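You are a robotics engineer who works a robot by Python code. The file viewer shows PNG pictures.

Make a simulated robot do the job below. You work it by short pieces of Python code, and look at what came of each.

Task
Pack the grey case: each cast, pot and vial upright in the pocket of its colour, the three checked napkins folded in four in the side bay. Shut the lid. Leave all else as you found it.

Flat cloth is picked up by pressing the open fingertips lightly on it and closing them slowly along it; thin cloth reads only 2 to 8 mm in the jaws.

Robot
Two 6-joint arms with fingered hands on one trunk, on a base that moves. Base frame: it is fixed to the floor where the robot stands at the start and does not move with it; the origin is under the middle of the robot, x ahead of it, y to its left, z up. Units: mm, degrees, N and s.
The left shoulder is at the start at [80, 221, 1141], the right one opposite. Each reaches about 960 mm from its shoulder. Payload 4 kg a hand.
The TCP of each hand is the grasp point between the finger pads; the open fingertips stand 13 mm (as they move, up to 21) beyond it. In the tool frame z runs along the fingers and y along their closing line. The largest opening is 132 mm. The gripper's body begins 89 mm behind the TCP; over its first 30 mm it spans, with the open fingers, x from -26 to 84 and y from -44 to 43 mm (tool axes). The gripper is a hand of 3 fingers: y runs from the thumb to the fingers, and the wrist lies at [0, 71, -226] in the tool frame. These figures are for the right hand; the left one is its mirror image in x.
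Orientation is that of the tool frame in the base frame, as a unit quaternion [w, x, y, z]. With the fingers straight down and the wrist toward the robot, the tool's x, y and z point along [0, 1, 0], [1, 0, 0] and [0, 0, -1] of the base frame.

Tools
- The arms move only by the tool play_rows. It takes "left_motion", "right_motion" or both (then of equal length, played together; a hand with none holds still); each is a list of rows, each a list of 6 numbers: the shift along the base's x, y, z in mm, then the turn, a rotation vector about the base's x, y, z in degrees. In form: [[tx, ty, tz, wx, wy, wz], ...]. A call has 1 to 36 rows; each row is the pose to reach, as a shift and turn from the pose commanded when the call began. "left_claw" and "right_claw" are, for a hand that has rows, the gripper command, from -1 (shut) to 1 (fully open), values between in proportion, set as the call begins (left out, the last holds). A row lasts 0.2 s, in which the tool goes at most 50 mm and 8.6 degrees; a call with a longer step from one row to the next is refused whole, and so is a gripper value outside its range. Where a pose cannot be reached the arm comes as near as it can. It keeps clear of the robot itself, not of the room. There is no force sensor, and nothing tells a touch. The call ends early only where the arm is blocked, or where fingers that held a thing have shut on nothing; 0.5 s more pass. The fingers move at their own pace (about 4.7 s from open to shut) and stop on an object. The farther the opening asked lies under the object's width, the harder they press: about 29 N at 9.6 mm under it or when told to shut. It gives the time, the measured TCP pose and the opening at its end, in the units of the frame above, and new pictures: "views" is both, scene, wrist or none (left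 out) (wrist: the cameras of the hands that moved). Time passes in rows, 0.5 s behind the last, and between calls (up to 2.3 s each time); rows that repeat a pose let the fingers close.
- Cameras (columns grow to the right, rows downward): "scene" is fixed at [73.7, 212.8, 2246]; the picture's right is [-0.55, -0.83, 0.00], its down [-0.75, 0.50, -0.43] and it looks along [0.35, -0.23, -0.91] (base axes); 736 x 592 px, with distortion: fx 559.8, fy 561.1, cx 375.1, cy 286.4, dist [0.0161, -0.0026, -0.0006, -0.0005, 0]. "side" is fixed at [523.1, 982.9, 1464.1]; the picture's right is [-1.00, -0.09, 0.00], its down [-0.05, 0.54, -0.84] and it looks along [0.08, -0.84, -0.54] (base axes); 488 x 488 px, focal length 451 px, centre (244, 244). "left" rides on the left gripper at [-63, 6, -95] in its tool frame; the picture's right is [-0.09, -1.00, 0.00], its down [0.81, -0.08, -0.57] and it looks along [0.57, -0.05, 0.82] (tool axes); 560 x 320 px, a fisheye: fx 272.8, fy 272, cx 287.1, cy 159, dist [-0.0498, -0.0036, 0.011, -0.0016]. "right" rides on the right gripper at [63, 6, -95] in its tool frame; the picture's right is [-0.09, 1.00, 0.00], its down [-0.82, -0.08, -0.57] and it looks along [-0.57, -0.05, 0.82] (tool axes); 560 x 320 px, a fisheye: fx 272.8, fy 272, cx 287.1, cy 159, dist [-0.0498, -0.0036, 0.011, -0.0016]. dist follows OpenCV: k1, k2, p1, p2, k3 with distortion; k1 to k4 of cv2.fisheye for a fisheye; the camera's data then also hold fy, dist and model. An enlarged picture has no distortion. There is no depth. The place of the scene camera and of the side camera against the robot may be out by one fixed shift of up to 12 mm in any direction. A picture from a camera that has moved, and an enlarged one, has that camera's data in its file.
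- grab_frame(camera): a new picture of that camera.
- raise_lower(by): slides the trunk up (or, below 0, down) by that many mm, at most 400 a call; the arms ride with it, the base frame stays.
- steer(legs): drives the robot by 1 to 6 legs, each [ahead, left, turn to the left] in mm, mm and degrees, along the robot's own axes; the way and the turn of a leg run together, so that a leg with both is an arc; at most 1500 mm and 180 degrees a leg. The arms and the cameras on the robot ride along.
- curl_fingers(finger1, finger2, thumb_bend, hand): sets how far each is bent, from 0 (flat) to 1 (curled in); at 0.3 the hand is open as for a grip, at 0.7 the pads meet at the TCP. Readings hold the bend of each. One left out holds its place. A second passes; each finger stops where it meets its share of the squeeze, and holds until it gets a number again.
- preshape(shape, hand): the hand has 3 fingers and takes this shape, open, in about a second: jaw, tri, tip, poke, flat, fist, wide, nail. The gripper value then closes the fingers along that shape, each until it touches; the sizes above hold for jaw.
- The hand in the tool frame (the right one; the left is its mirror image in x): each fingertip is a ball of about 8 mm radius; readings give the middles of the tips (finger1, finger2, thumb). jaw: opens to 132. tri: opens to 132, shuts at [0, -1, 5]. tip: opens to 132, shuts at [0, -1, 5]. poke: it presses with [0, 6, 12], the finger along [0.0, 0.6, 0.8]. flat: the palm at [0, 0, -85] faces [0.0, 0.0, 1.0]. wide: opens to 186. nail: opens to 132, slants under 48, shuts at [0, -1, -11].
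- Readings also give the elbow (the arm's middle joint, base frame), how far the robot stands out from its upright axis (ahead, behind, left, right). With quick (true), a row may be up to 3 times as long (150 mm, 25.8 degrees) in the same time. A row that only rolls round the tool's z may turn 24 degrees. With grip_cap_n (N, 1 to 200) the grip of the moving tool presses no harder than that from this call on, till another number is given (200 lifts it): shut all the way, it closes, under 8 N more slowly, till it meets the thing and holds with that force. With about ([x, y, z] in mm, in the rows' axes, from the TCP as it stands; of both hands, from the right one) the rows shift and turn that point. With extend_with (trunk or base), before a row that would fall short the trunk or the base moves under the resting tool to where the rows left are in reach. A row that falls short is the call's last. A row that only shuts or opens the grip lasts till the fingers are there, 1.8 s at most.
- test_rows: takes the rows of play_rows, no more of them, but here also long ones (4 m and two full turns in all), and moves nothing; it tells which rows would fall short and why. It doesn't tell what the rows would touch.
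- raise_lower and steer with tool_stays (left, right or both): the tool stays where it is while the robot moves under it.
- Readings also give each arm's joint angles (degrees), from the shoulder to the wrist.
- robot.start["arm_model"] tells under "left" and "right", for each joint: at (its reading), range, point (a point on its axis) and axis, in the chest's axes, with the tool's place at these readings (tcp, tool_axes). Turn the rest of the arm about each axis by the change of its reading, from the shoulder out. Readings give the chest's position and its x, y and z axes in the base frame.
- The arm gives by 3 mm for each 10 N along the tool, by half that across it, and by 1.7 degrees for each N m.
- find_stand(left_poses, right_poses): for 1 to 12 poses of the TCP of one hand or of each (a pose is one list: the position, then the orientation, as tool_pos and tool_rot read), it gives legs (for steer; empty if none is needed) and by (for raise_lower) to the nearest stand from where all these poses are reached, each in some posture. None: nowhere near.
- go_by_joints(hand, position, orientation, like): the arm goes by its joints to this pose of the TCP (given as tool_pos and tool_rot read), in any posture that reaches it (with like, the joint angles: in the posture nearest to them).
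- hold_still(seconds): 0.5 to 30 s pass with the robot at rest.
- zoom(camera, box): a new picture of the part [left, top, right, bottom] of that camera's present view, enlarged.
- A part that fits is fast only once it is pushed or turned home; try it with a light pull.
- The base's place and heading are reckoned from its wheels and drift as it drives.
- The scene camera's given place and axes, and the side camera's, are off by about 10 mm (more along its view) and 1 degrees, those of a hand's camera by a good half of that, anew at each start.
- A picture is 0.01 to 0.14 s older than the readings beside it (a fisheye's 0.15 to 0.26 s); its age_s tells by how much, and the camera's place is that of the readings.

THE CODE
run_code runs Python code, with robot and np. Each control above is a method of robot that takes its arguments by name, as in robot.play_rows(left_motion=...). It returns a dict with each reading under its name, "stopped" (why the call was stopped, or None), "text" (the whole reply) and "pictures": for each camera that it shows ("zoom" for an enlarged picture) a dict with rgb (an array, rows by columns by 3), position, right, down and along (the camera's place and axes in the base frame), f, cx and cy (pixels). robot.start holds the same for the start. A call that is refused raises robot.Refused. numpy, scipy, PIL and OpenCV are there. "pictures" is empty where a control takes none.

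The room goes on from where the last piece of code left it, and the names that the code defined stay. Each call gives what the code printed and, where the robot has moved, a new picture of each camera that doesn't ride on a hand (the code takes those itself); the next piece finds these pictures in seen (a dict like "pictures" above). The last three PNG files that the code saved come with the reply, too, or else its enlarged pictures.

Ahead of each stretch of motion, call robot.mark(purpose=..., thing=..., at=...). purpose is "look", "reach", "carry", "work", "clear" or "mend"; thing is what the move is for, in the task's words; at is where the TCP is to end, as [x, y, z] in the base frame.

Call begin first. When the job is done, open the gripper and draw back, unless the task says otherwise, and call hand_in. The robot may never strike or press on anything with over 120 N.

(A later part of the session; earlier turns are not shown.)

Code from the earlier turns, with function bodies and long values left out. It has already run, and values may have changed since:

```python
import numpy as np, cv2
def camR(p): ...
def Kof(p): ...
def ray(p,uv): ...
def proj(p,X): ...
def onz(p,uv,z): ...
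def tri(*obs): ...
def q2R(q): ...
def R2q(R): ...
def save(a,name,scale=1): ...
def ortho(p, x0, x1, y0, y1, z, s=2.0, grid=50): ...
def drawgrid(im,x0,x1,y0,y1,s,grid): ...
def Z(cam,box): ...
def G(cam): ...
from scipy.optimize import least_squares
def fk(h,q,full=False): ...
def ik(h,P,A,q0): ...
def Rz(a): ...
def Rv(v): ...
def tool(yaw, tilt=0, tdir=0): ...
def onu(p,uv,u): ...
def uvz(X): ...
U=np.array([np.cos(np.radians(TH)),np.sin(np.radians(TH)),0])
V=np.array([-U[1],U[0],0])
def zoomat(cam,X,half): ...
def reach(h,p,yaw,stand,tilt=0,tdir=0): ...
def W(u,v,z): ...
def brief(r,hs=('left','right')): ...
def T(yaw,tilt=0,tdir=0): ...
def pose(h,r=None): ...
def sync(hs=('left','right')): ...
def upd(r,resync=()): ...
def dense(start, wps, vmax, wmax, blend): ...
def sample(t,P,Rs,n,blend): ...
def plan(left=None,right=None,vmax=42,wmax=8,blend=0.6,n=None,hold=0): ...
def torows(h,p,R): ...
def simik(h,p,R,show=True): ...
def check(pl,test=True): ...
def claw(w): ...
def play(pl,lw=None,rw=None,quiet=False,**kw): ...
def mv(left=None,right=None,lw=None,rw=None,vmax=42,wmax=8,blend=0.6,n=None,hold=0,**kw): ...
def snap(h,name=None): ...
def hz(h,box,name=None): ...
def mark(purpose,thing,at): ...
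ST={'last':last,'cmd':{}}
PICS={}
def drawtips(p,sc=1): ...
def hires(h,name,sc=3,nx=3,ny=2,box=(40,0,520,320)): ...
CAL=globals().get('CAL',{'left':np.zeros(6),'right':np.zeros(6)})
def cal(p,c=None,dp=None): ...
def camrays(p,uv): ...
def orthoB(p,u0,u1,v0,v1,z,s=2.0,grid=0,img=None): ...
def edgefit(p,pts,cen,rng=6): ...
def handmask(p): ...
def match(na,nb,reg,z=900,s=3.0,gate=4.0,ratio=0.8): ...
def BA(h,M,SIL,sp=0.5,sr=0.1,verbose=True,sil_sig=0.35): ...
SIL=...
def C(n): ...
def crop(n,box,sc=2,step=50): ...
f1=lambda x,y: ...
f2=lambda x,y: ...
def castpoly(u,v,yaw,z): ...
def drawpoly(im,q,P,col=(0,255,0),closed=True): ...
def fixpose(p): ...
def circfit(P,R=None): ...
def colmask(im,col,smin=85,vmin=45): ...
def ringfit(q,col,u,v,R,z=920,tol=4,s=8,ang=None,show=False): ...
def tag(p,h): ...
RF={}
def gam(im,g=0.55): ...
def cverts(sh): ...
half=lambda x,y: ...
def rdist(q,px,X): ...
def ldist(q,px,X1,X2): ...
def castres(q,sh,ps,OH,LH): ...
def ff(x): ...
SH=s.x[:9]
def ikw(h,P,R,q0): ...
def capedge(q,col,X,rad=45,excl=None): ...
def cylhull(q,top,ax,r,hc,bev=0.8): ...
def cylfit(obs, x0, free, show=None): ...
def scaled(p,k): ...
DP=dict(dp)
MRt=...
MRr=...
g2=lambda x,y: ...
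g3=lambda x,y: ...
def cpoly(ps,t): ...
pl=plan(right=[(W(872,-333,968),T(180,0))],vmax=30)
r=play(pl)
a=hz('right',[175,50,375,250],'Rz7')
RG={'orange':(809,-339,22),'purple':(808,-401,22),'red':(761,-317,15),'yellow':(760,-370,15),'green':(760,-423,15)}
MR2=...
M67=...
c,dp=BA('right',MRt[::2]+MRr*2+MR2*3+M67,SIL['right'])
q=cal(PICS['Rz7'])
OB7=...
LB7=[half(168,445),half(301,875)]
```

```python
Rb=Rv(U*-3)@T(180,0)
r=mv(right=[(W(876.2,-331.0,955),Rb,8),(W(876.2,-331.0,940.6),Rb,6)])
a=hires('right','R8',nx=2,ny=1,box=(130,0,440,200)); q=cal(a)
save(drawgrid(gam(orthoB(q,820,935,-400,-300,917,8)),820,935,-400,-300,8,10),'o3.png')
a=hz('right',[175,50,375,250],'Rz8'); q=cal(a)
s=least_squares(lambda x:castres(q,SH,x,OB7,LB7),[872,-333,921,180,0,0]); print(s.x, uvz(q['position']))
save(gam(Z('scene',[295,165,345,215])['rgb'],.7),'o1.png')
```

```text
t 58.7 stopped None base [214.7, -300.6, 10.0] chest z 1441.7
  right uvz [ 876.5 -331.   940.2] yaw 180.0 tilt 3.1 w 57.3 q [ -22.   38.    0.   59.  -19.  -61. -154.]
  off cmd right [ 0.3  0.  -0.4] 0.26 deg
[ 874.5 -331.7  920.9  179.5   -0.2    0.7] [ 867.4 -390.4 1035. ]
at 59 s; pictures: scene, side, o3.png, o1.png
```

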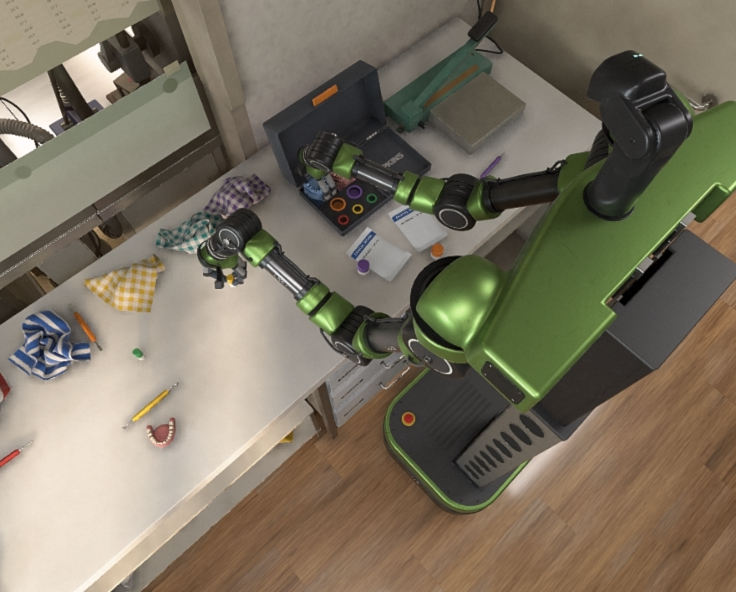

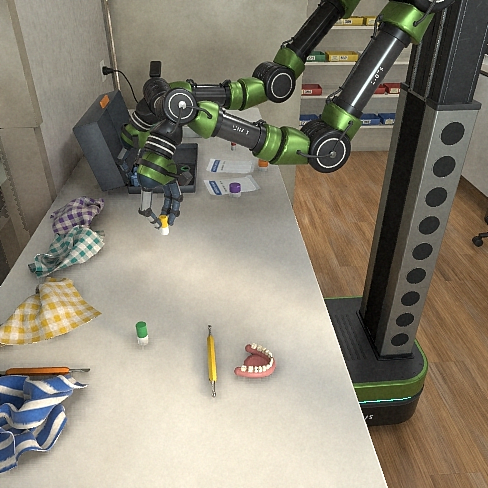

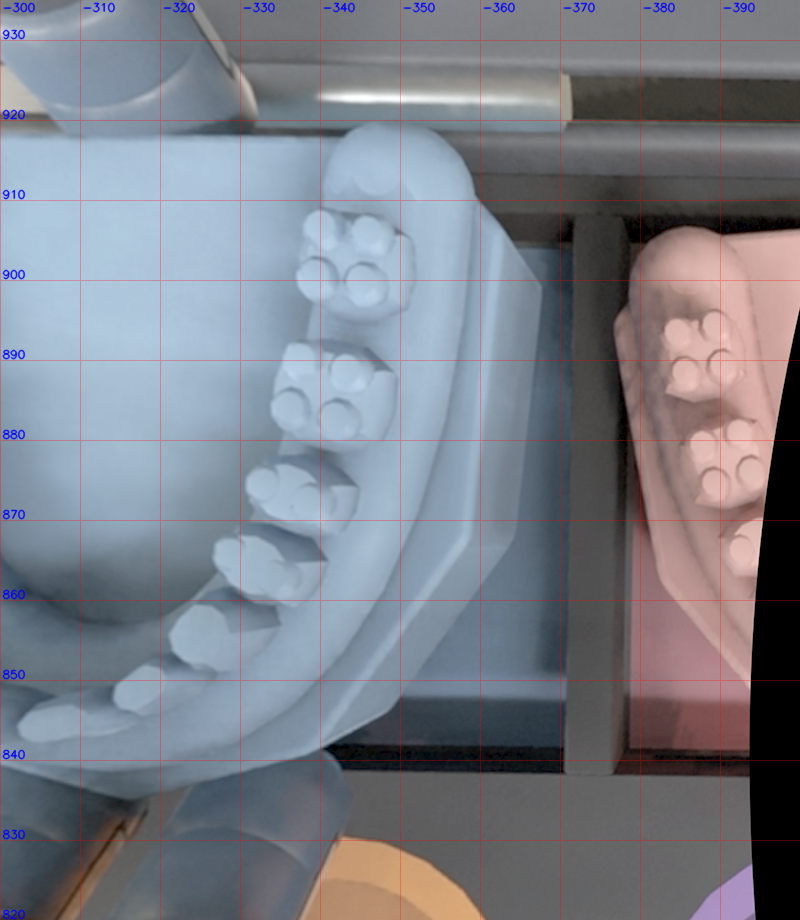

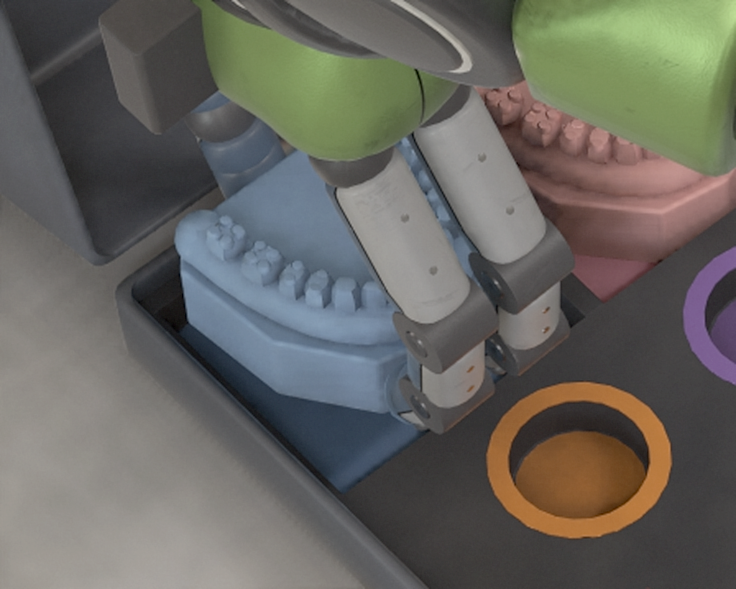

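```python
r=mv(right=[(W(875.2,-332.1,940.3),Rb,3)],blend=0)
mark('clear','blue cast',pose('right')[0])
r=mv(right=[ST['cmd']['right']],rw=69,n=2)
a=hz('right',[175,30,375,230],'Rz9'); save(gam(a['rgb'],.7),'o1.png',2)
```

```text
t 59.5 stopped None base [214.7, -300.6, 10.0] chest z 1441.7
  right uvz [ 875.  -332.3  940.2] yaw 180.0 tilt 3.1 w 57.3 q [ -22.   37.    0.   59.  -19.  -61. -155.]
  off cmd right [-0.2 -0.2 -0.1] 0.26 deg
t 60.9 stopped None base [214.7, -300.6, 10.0] chest z 1441.7
  right uvz [ 874.7 -332.   941. ] yaw 180.0 tilt 3.1 w 67.2 q [ -22.   37.    0.   59.  -19.  -61. -155.]
  off cmd right [-0.5  0.1  0.7] 0.26 deg
at 61 s; pictures: scene, side, o1.png
```

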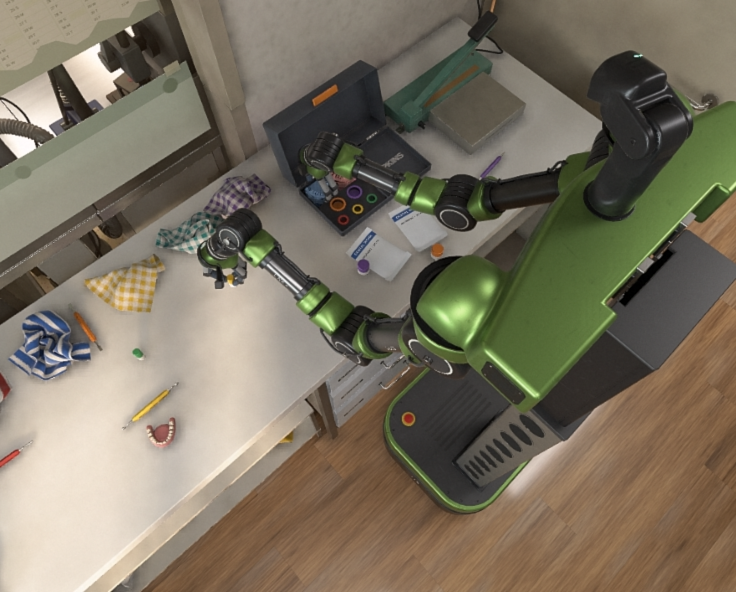

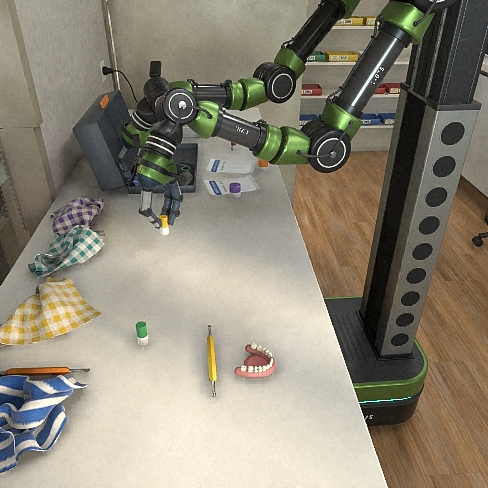

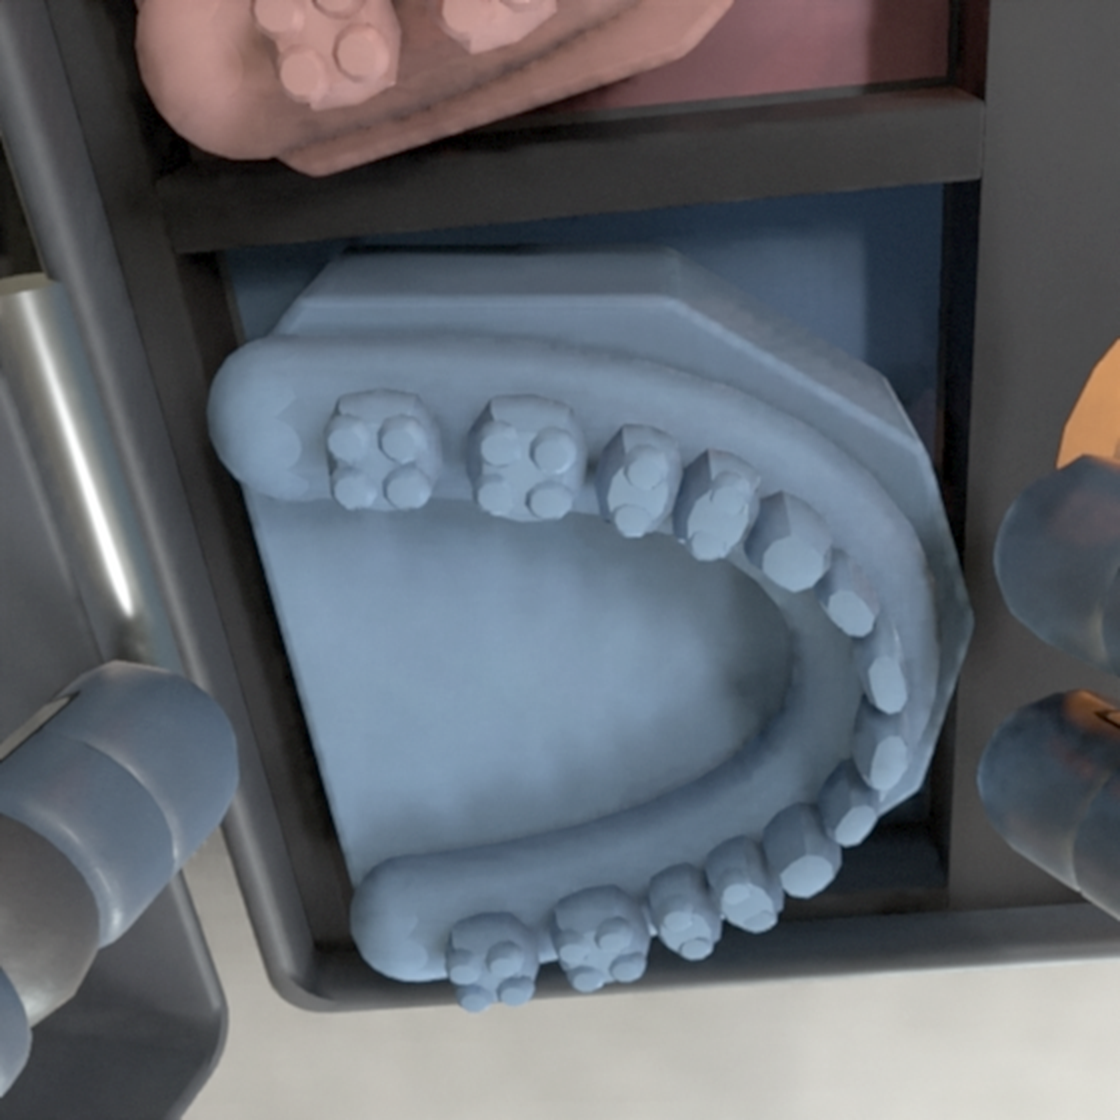

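```python
q=cal(PICS['Rz9'])
O=[('B2',0,half(673,248)),('C2',0,half(886,377)),('B2',1,half(676,298)),('A2',1,half(305,299)),('C2',1,half(923,448)),('D',1,half(974,623)),('C',1,half(920,790))]
s=least_squares(lambda x:castres(q,SH,x,O,[half(247,495),half(358,893)]),[872,-333,905,180,0,0]); print('blue',s.x)
lib8=r'''
def capedge2(q,col,X,rad=45):
    P=capedge(q,col,X,rad); hsv=cv2.cvtColor(q['rgb'],cv2.COLOR_RGB2HSV).astype(int)
    fm=((abs(hsv[...,0]-105)<16)&(hsv[...,1]>45)&(hsv[...,2]<170)).astype(np.uint8); fm=cv2.morphologyEx(fm,cv2.MORPH_OPEN,np.ones((5,5)))
    k=int(q['f']*2.0/110)*2+1; fm=cv2.dilate(fm,np.ones((k,k)))
    return P[fm[np.round(P[:,1]).astype(int),np.round(P[:,0]).astype(int)]==0]
def cylring(x,dz,r,n=72):
    ax=np.array([0,0,1.])+U*np.radians(x[5])+V*np.radians(x[6]); ax/=np.linalg.norm(ax)
    a=np.cross(ax,[1,0,0]);a/=np.linalg.norm(a);b=np.cross(ax,a); th=np.linspace(0,2*np.pi,n,endpoint=False)[:,None]
    return W(*x[:3])-ax*dz+r*(np.cos(th)*a+np.sin(th)*b), W(*x[:3])-ax*dz
'''
open('lib8.py','w').write(lib8); exec(lib8)
# total height from the free-standing view
q=cal(PICS['Lz15']); x=np.array([839.9,153.1,939.9,9.05,23.5,0,0]); x,e=cylfit([(q,capedge(q,'yellow',W(838,153,932),22))],x,[0,1,3,4]); print(x)
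im=q['rgb'].copy()
for dz in (42,44): drawpoly(im,q,cylring(x,dz,9.0)[0],(255,0,0))
b=hz('left',[230,70,350,190],'Lz17'); q=cal(b); P=capedge2(q,'yellow',b['tp'],22); t=uvz(b['tp']+b['tR']@[0,3,-5])
y,e=cylfit([(q,P)],[*t,x[3],x[4],0,0],[0,1,2,5,6]); print(y,e,'tool',(W(*y[:3])-b['tp'])@b['tR'])
im2=q['rgb'].copy()
for pp in P: cv2.circle(im2,tuple(np.round(pp).astype(int).tolist()),1,(0,0,255),-1)
for dz in (0.8,43): drawpoly(im2,q,cylring(y,dz,9.0)[0],(255,0,0))
save(np.hstack([im,im2]),'o1.png',1.5)
save(Z('side',[135,195,195,255])['rgb'],'o2.png',1.5)
```

```text
blue [ 871.9 -331.6  903.8  179.9   -0.2    0.4]
[839.9 153.1 939.9   9.1  23.4   0.    0. ]
[787.9  28.1 994.4   9.1  23.4   0.1   0.1] 0.05452632324745727 tool [ 0.2  2.8 -4.8]
at 61 s; pictures: o1.png, o2.png
```

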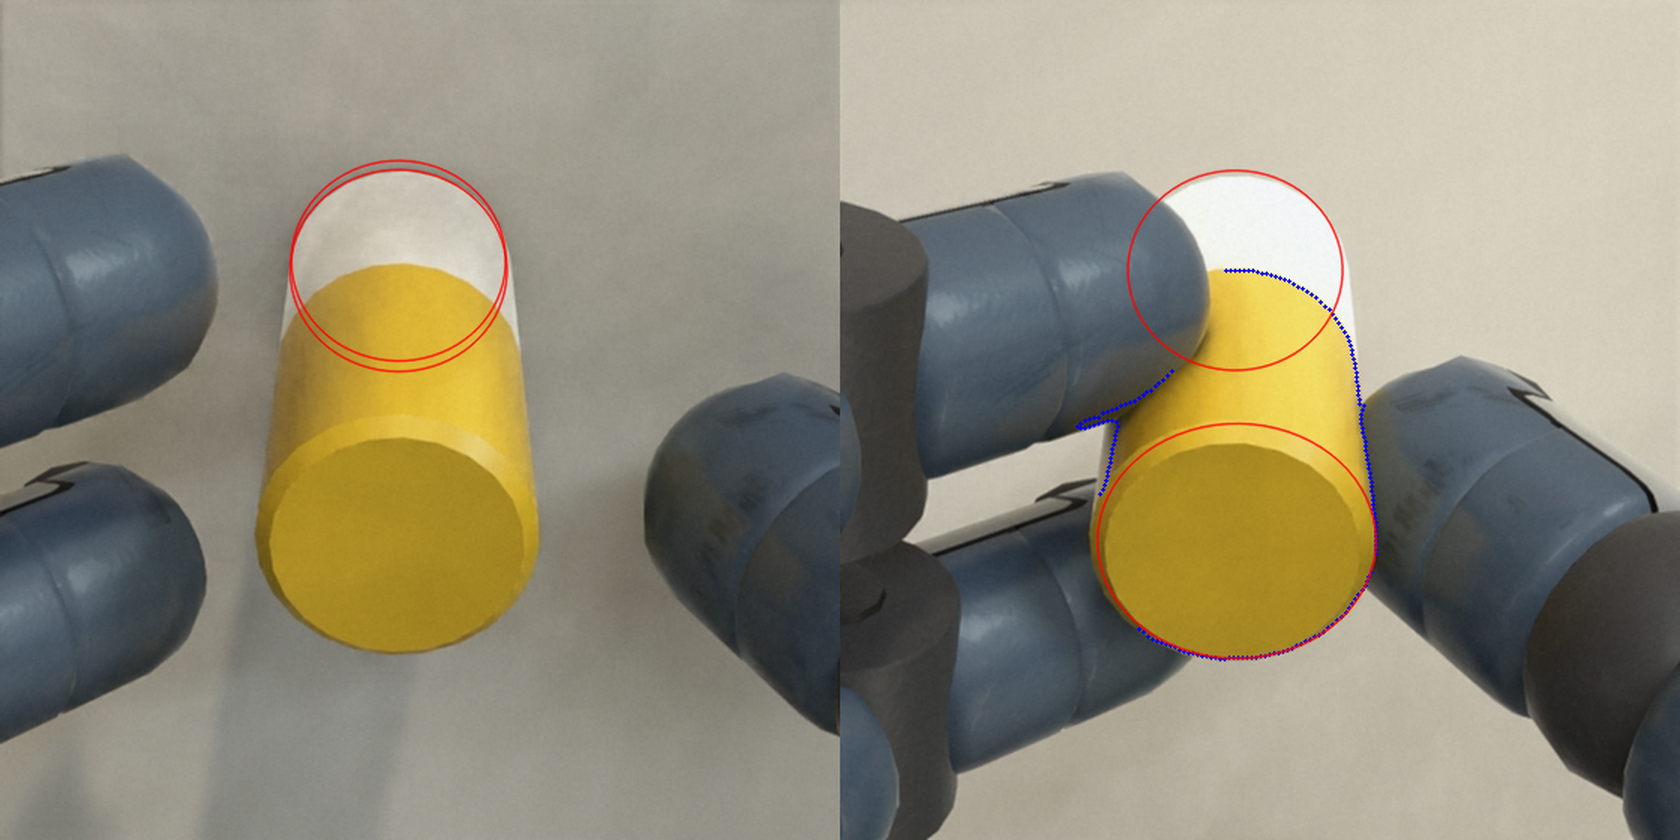

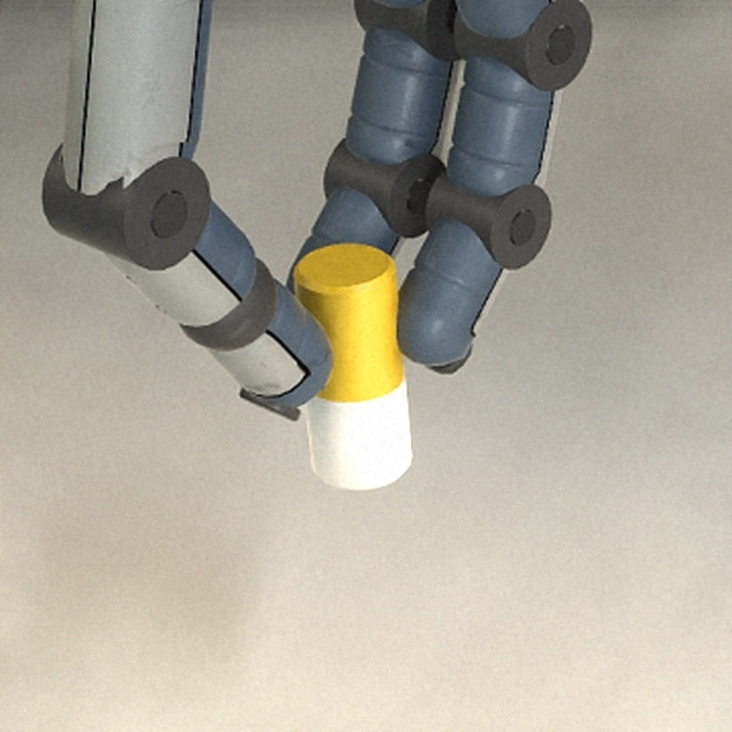

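```python
obs=[(cal(PICS[n]),capedge(cal(PICS[n]),'red',W(603,-620,932),25)) for n in ('R1','R2')]
xr,e=cylfit(obs,[603,-620,940,9.05,23.4,0,0],[0,1]); print('red',xr,e)
obs=[(cal(PICS[n]),capedge(cal(PICS[n]),'orange',W(515,-445,925),35)) for n in ('R1','L5','L6')]
xo,e=cylfit(obs,[515,-445,930,15,18,0,0],[0,1,2,3,4],'o2.png'); print('orange',xo,e)
obs=[(cal(PICS[n]),capedge(cal(PICS[n]),'purple',W(618,-258,925),35)) for n in ('L5','R2','R7')]
xp,e=cylfit(obs,[618,-258,930,15,18,0,0],[0,1,2,3,4],'o3.png'); print('purple',xp,e)
def tcp_for(h,target,R,off): return target-R@np.array(off,float)
Ry=T(-120,0); Py=tcp_for('left',W(760,-371.5,932),Ry,(0.2,2.5,38.5))
pl=plan(right=[(W(868,-334,980),T(178,0),20),(W(780,-440,1015),T(160,0)),(W(640,-590,1005),T(130,0)),(W(xr[0]-4,xr[1]-2,970),T(120,0),25)],
        left=[(W(785,0,995),T(-129,0),12),(W(760,-300,995),T(-122,0)),(Py,Ry,22)]); check(pl)
print(np.round([np.linalg.norm(a-b) for a,b in zip(pl['left'][0],pl['right'][0])]))
```

```text
red [ 597.  -621.5  940.     9.1   23.4    0.     0. ] 0.1539594980103156
orange [ 512.5 -437.9  933.5   15.8   18.8    0.     0. ] 0.5100979983280918
purple [ 615.4 -264.3  925.3   11.5   15.     0.     0. ] 2.344933943793715
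left rows 14 maxerr 0 at 1 min [ -34.   21.    0.   71.  -41. -104. -142.] max [  8.  34.   0.  95. -26. -83. -96.] end [ -34.   34.    0.   71.  -41. -103.  -96.]
right rows 14 maxerr 0 at 5 min [ -22.   -7.    0.   63.  -33.  -96. -155.] max [   3.   37.    0.  126.  -17.  -64. -132.] end [   3.   -7.    0.  126.  -33.  -94. -132.]
every row is in reach
left fingertips at the last pose, as now bent (base frame): [[794.0, -249.0, 964.0], [818.0, -255.0, 965.0], [815.0, -228.0, 966.0]]
right fingertips at the last pose, as now bent (base frame): [[650.0, -494.0, 965.0], [669.0, -479.0, 965.0], [714.0, -552.0, 966.0]]
[364. 355. 351. 341. 329. 318. 309. 301. 295. 292. 298. 302. 303. 305.]
at 61 s; pictures: scene, side, o2.png, o3.png
```

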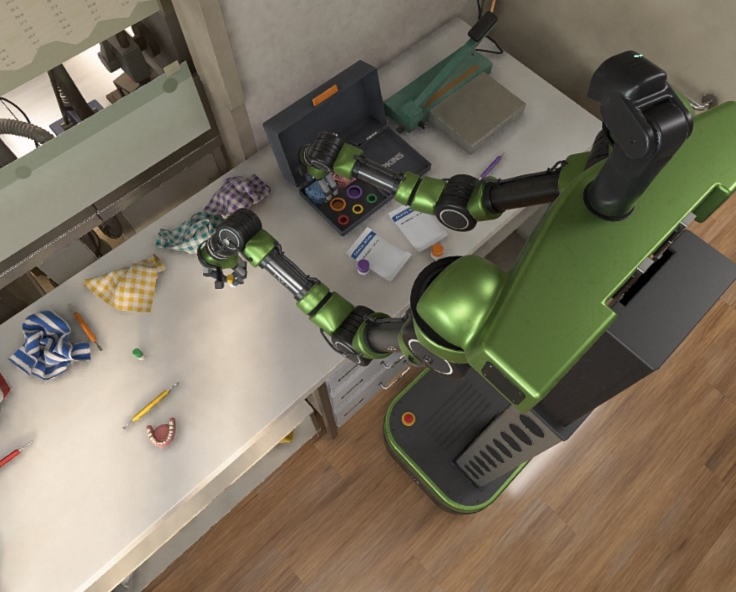

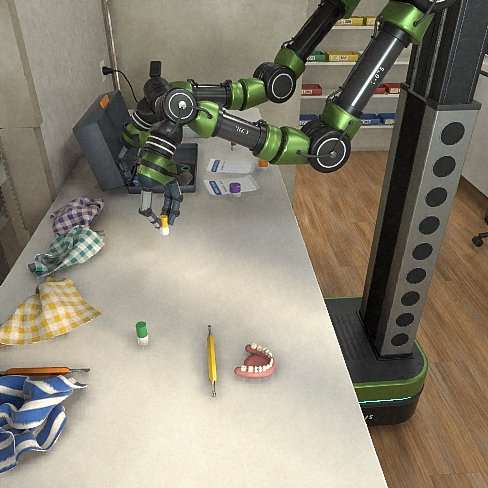

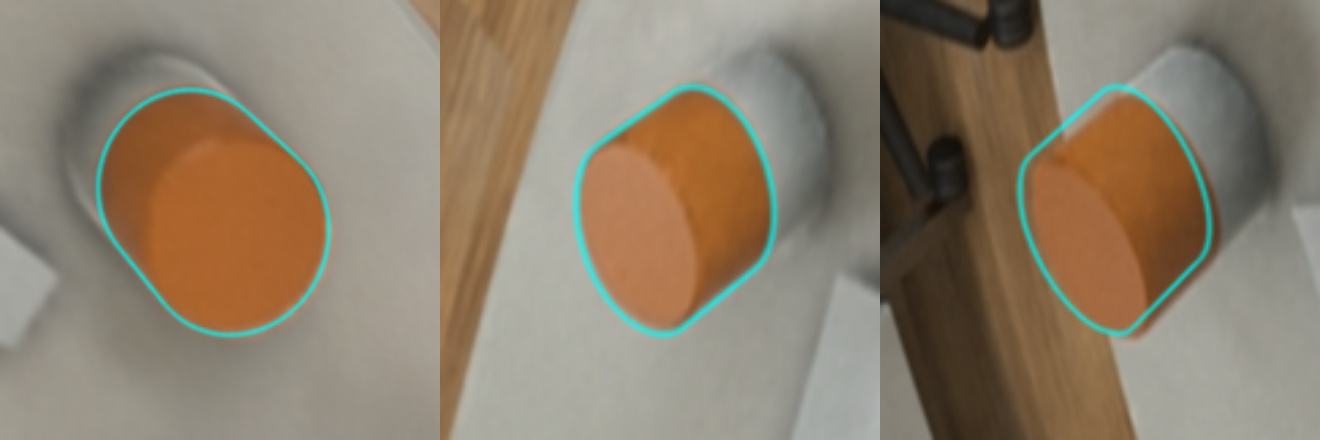

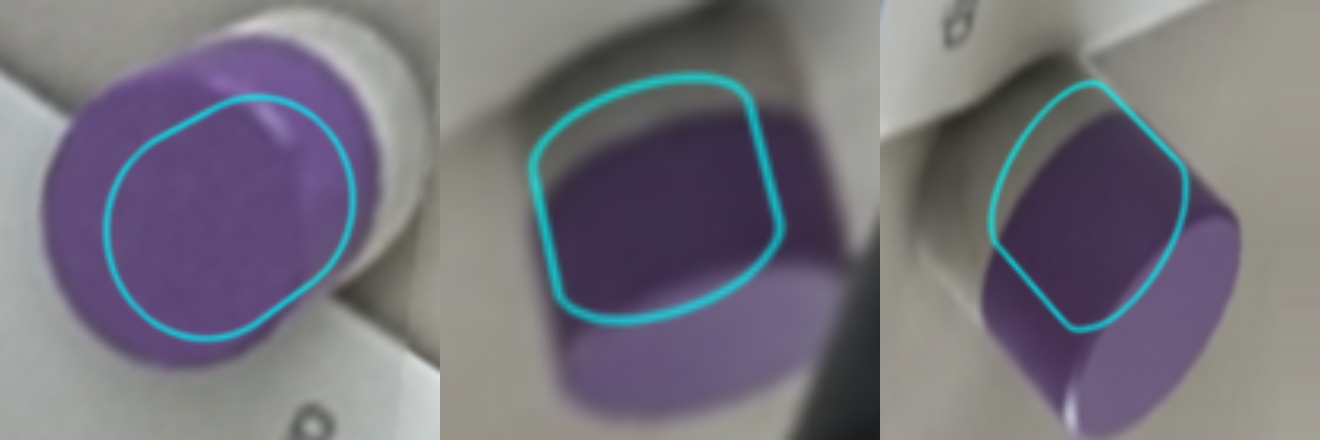

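```python
mark('carry','yellow vial',W(761,-369,940))
r=play(pl,rw=44)
a=hires('left','L18'); save(gam(a['rgb'],.7),'o1.png',.75); q=cal(a)
RG={'orange':(809,-340.5,22),'purple':(808.5,-402.5,22),'red':(760.5,-318,15),'yellow':(760,-371,15),'green':(760,-423.5,15)}
ST['dbg']=[]
for col in RG:
    f=ringfit(q,col,*RG[col],z=917,tol=4,show=True); RF['L18',col]=f
    if f: print(col,np.round(f['uv'],2).tolist(),round(f['R'],2),f['n'])
save(np.hstack(ST['dbg']),'o2.png')
b=hz('right',[220,40,360,180],'Rz10'); q=cal(b)
xr,e=cylfit([(q,capedge(q,'red',W(597,-621,932),25))],[597,-621,940,9.1,23.4,0,0],[0,1,2],'o3.png'); print('red',xr,e)
```

```text
t 65.3 stopped None base [214.7, -300.6, 10.0] chest z 1441.7
  left uvz [ 761.1 -369.3  970.5] yaw -120.1 tilt 0.1 w 7.0 q [ -34.   33.    0.   71.  -41. -103.  -97.]
  right uvz [ 592.4 -624.1  970.5] yaw 120.4 tilt 0.4 w 44.3 q [   2.   -7.    0.  126.  -33.  -94. -132.]
  off cmd left [ 0. -0.  0.] 0.14 deg
  off cmd right [-0.6 -0.7  0.5] 0.56 deg
orange [808.96, -340.47] 22.15 45
purple [808.21, -402.42] 21.93 46
red [760.02, -317.88] 15.1 90
yellow [759.42, -371.03] 15.06 54
red [ 599.  -620.3  938.3    9.1   23.4    0.     0. ] 0.07388915834822982
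at 65 s; pictures: scene, side, o1.png, o2.png, o3.png
```

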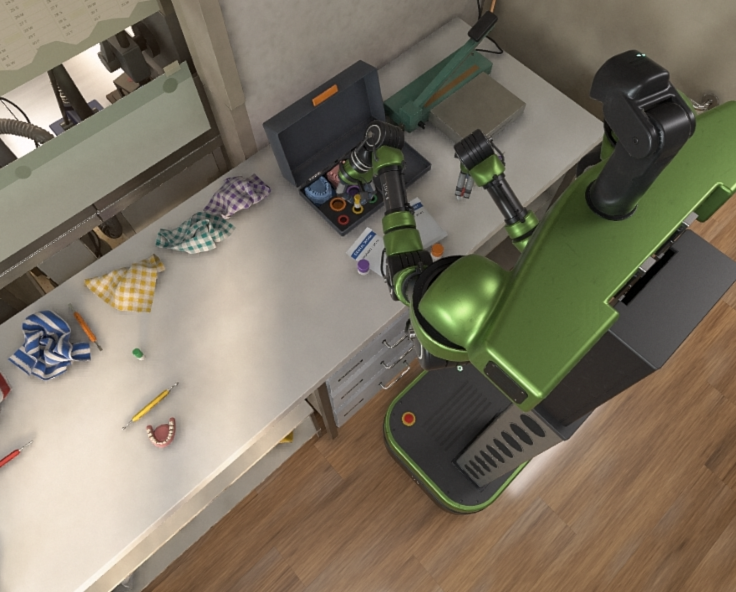

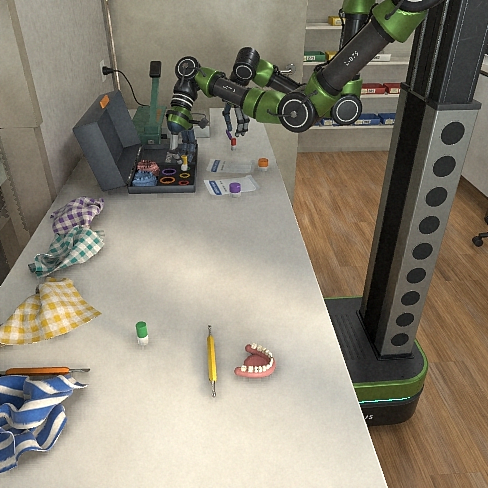

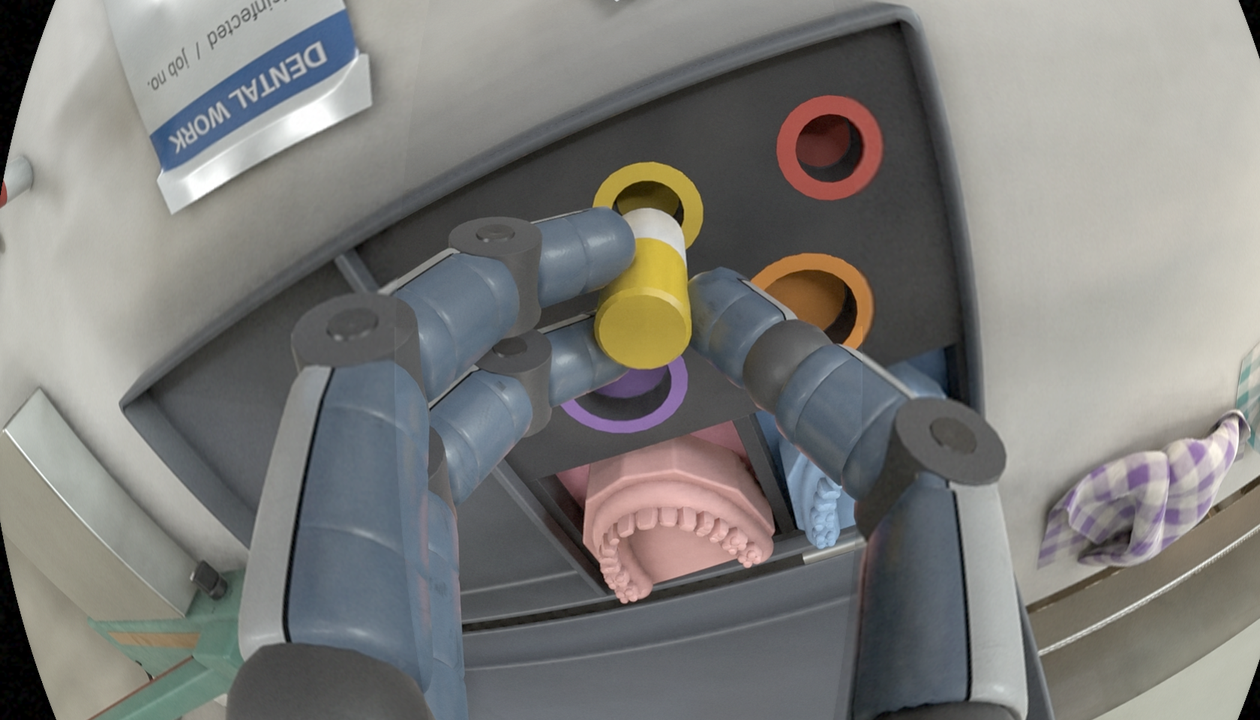

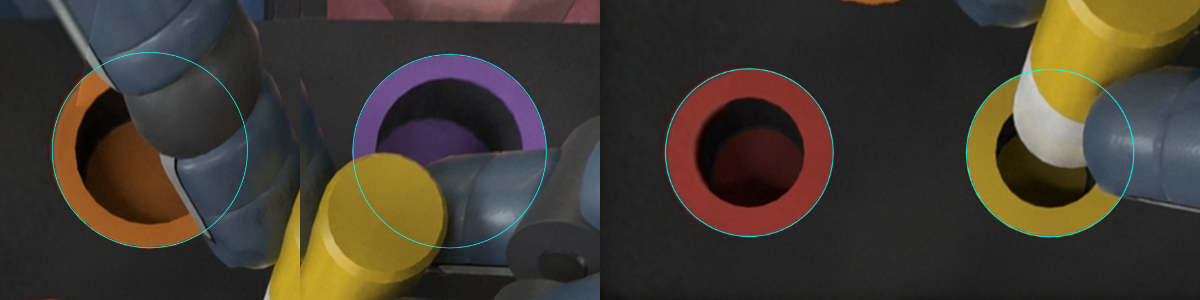

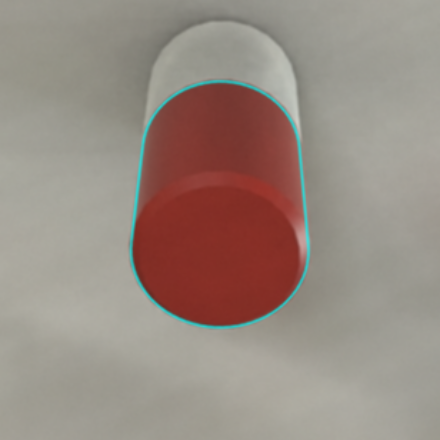

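```python
Py=tcp_for('left',W(759.4,-371.0,920),Ry,(0.2,2.5,38.5)); Rr=T(120,0); Pr=tcp_for('right',W(598.6,-620.6,934),Rr,(0,2.6,0))
r=mv(left=[(Py,Ry,3)],right=[(Pr+[0,0,20],Rr,8),(Pr,Rr,5)],rw=30)
def heldcheck(h,name,col,pk,Rr_,dims,off,box,show='o1.png',zr=917):
    b=hz(h,box,name); q=cal(b)
    f=ringfit(q,col,pk[0],pk[1],Rr_,z=zr,tol=2.5,ang=ST.get('ang'))
    bot=uvz(b['tp']+b['tR']@np.array(off,float))
    print('ring',None if f is None else (np.round(f['uv'],2).tolist(),round(f['R'],2),f['n']),'bottom',np.round(bot,2).tolist())
    im=gam(q['rgb'],.75).copy(); ax=uvz(-b['tR'][:,2]); x=np.r_[bot,0,0,np.degrees(ax[:2])]
    drawpoly(im,q,cylring(x,-0.8,dims[0])[0],(255,0,0))
    drawpoly(im,q,cylring(np.r_[bot[:2],zr,0,0,0,0],0,dims[0])[0],(0,255,255))
    save(im,show,1.8); return f,bot
heldcheck('left','Lz19','yellow',(759.4,-371),15,(9.0,),(0.2,2.5,38.5),[235,60,345,170])
b=hz('right',[225,80,345,200],'Rz11'); q=cal(b)
x,e=cylfit([(q,capedge2(q,'red',W(598,-621,932),25))],[598.6,-620.6,939.5,9.1,23.4,0,0],[0,1,2]); print('red',x,e,'tool',(W(*x[:3])-b['tp'])@b['tR'])
x,e=cylfit([(q,capedge2(q,'red',W(598,-621,932),25))],[598.6,-620.6,939.5,9.1,23.4,0,0],[0,1]); print('red',x,e,'tool',(W(*x[:3])-b['tp'])@b['tR'])
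save(drawtips(q),'o2.png',1.3)
save(gam(Z('side',[165,145,205,185])['rgb'],.7),'o3.png',1.5)
```

```text
t 67.3 stopped None base [214.7, -300.6, 10.0] chest z 1441.7
  left uvz [ 760.4 -369.   957.9] yaw -120.1 tilt 0.1 w 7.0 q [ -34.   33.    0.   70.  -41. -102.  -96.]
  right uvz [ 599.8 -623.3  933.9] yaw 120.4 tilt 0.4 w 28.6 q [   2.   -8.    0.  120.  -33.  -89. -128.]
  off cmd left [-0.  -0.3 -0.6] 0.14 deg
  off cmd right [-0.1 -0.5 -0.1] 0.56 deg
ring ([759.4, -372.06], np.float64(15.0), 48) bottom [759.39, -371.39, 919.41]
red [ 598.8 -620.7  939.2    9.1   23.4    0.     0. ] 0.04042459648604077 tool [-0.4  2.8 -5.3]
red [ 598.6 -620.8  939.5    9.1   23.4    0.     0. ] 0.044828808206890225 tool [-0.3  2.8 -5.6]
at 67 s; pictures: scene, side, o1.png, o2.png, o3.png
```

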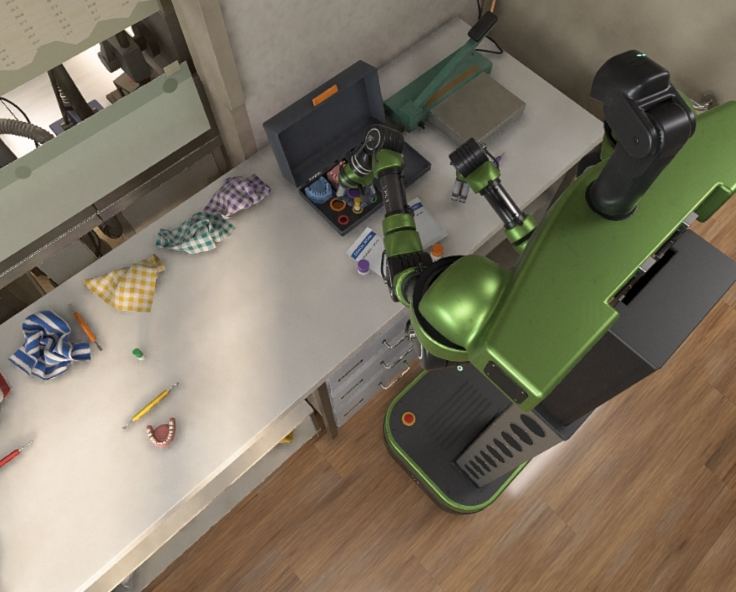

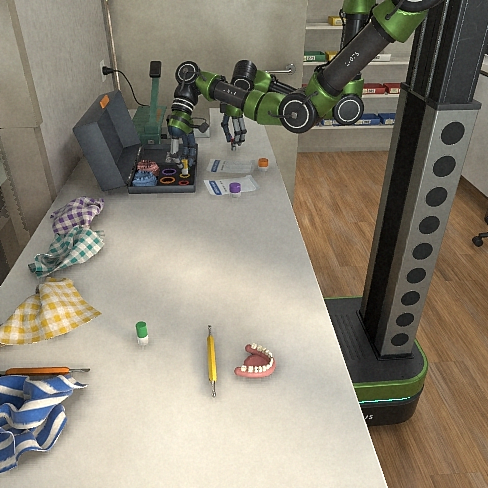

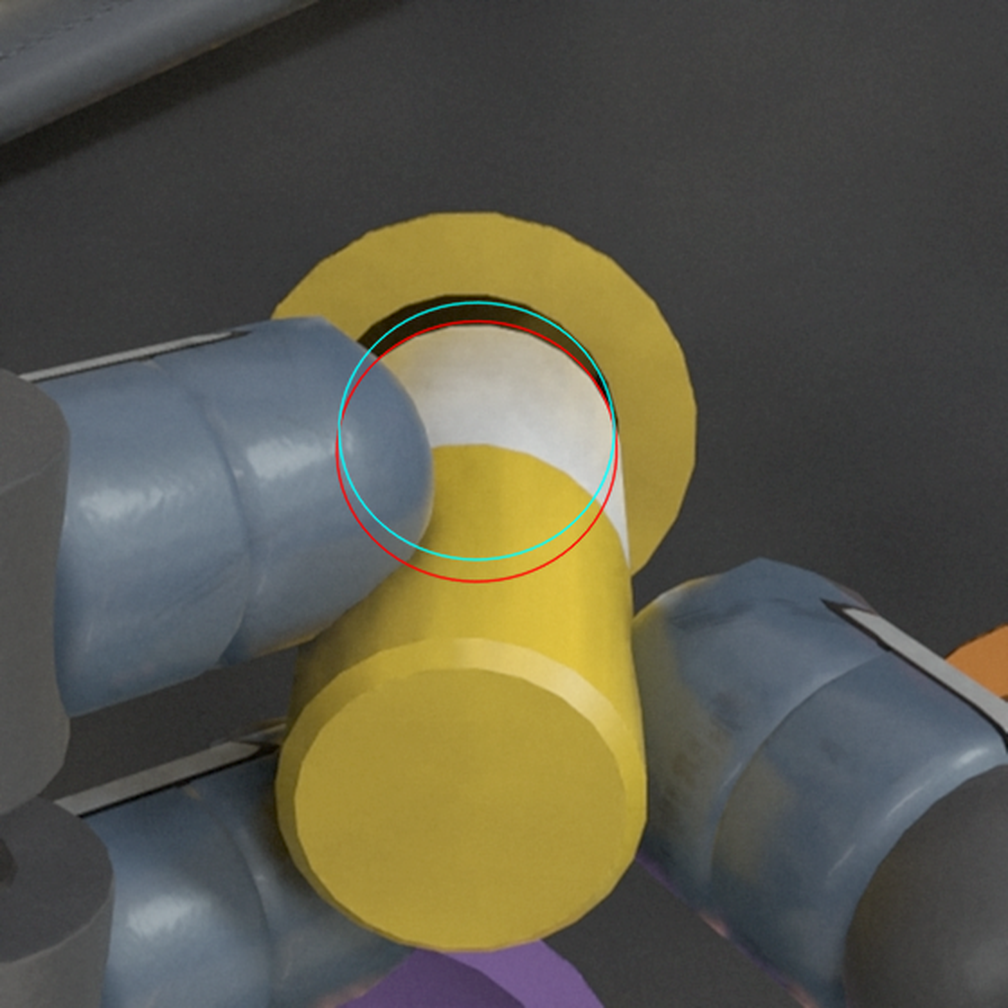

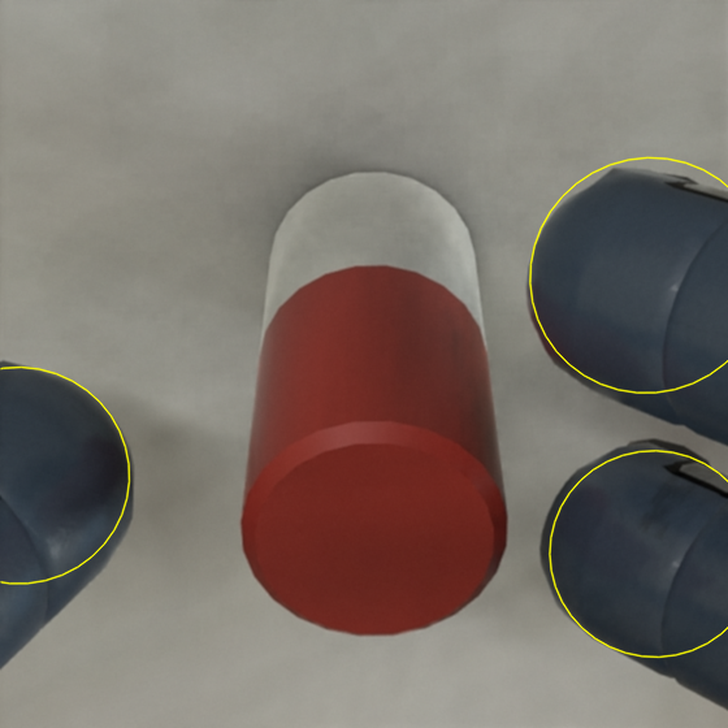

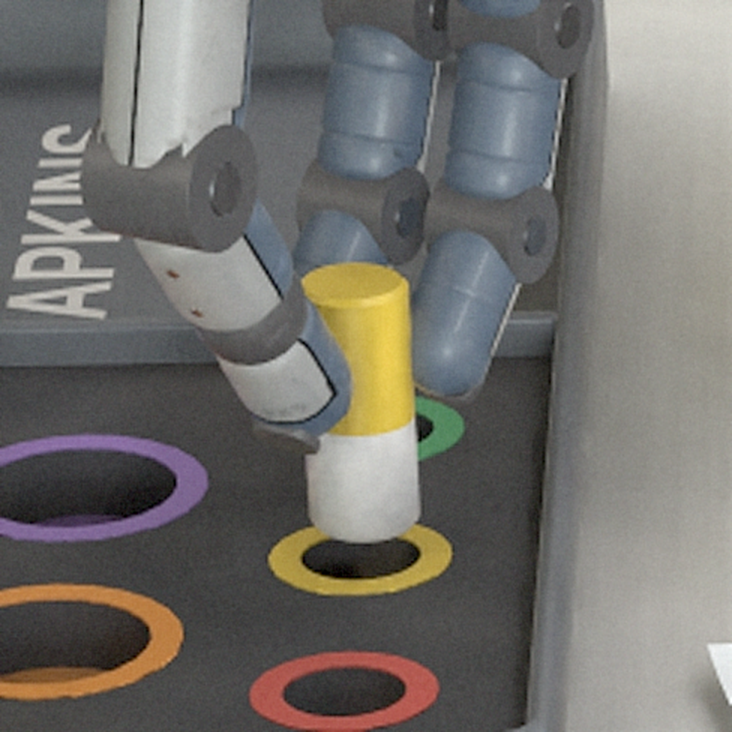

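```python
def reloff(obs):
    # obs: (camera, ring centre px, thing's bottom centre px, ring point)
    A=[];b=[]
    for q,pr,pv,X in obs:
        d=np.linalg.norm(X-q['position']); r0=ray(q,pr)[0]; r1=ray(q,pv)[0]; M=np.eye(3)-np.outer(r1,r1); A.append(M); b.append(-M@(r0*d))
    s=np.linalg.lstsq(np.vstack(A),np.concatenate(b),rcond=None); return uvz(s[0]),np.sqrt(s[1])
sd=Z('side',[165,145,205,185]); q=cal(PICS['Lz19']); X=W(759.4,-372.06,917)
pv=proj(q,W(759.39,-371.39,920.2))[0]+[0,2.2]
print(reloff([(q,proj(q,X)[0],pv,X),(sd,np.array([361,558.5])/1.5,np.array([364.5,558.5-34.5])/1.5,X)]))
sc=Z('scene',[340,185,380,225]); save(gam(sc['rgb'],.7),'o1.png',1.3)
```

```text
(array([-1.1,  1.2,  6.6]), array([0.]))
at 67 s; pictures: o1.png
```

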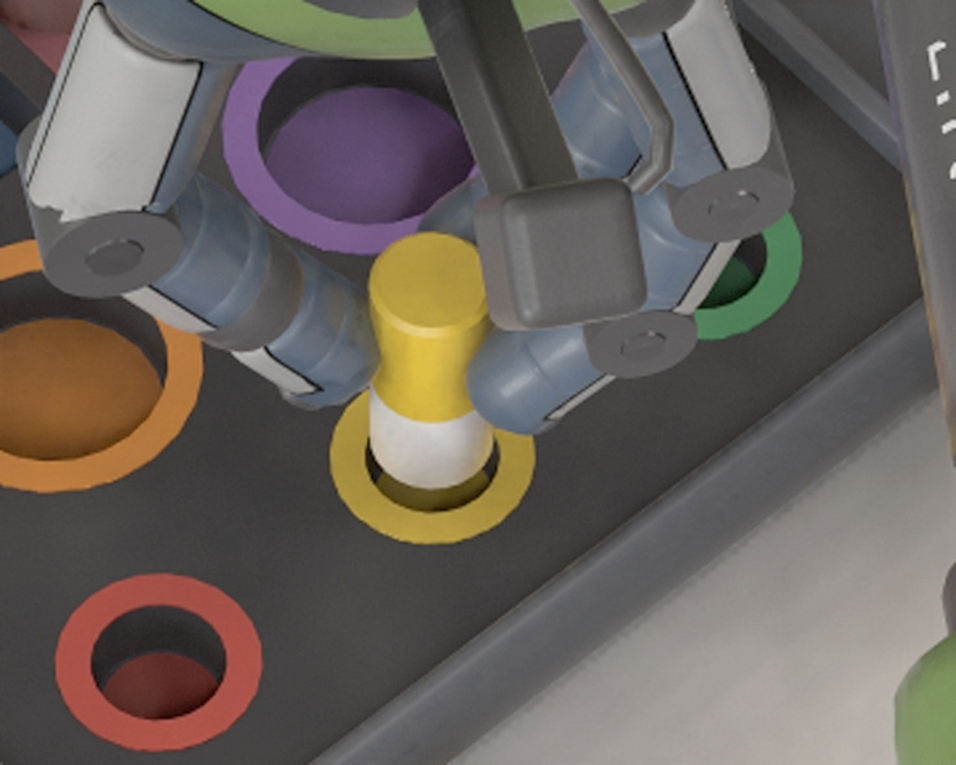

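```python
d,e=reloff([(q,proj(q,X)[0],pv,X),(sd,np.array([361,558.5])/1.5,np.array([364.5,558.5-34.5])/1.5,X),(sc,np.array([432.5,458])/1.3,np.array([431,458-19.7])/1.3,X)]); print(d,e)
P0_=ST['cmd']['left'][0]-W(d[0],d[1],0)
r=mv(left=[(P0_+[0,0,-2.5],Ry,1.5),(P0_+[0,0,-10],Ry,2.5)],blend=0.3)
b=hz('left',[235,60,345,170],'Lz20'); save(gam(b['rgb'],.75),'o1.png',1.3)
save(gam(Z('side',[165,145,205,185])['rgb'],.7),'o3.png',1.5)
```

```text
[-1.   1.   6.6] [0.5]
t 68.8 stopped None base [214.7, -300.6, 10.0] chest z 1441.7
  left uvz [ 761.3 -369.6  948.2] yaw -120.1 tilt 0.1 w 7.0 q [ -34.   33.    0.   68.  -41. -100.  -94.]
  off cmd left [-0.2  0.1 -0.3] 0.14 deg
at 69 s; pictures: scene, side, o1.png, o3.png
```

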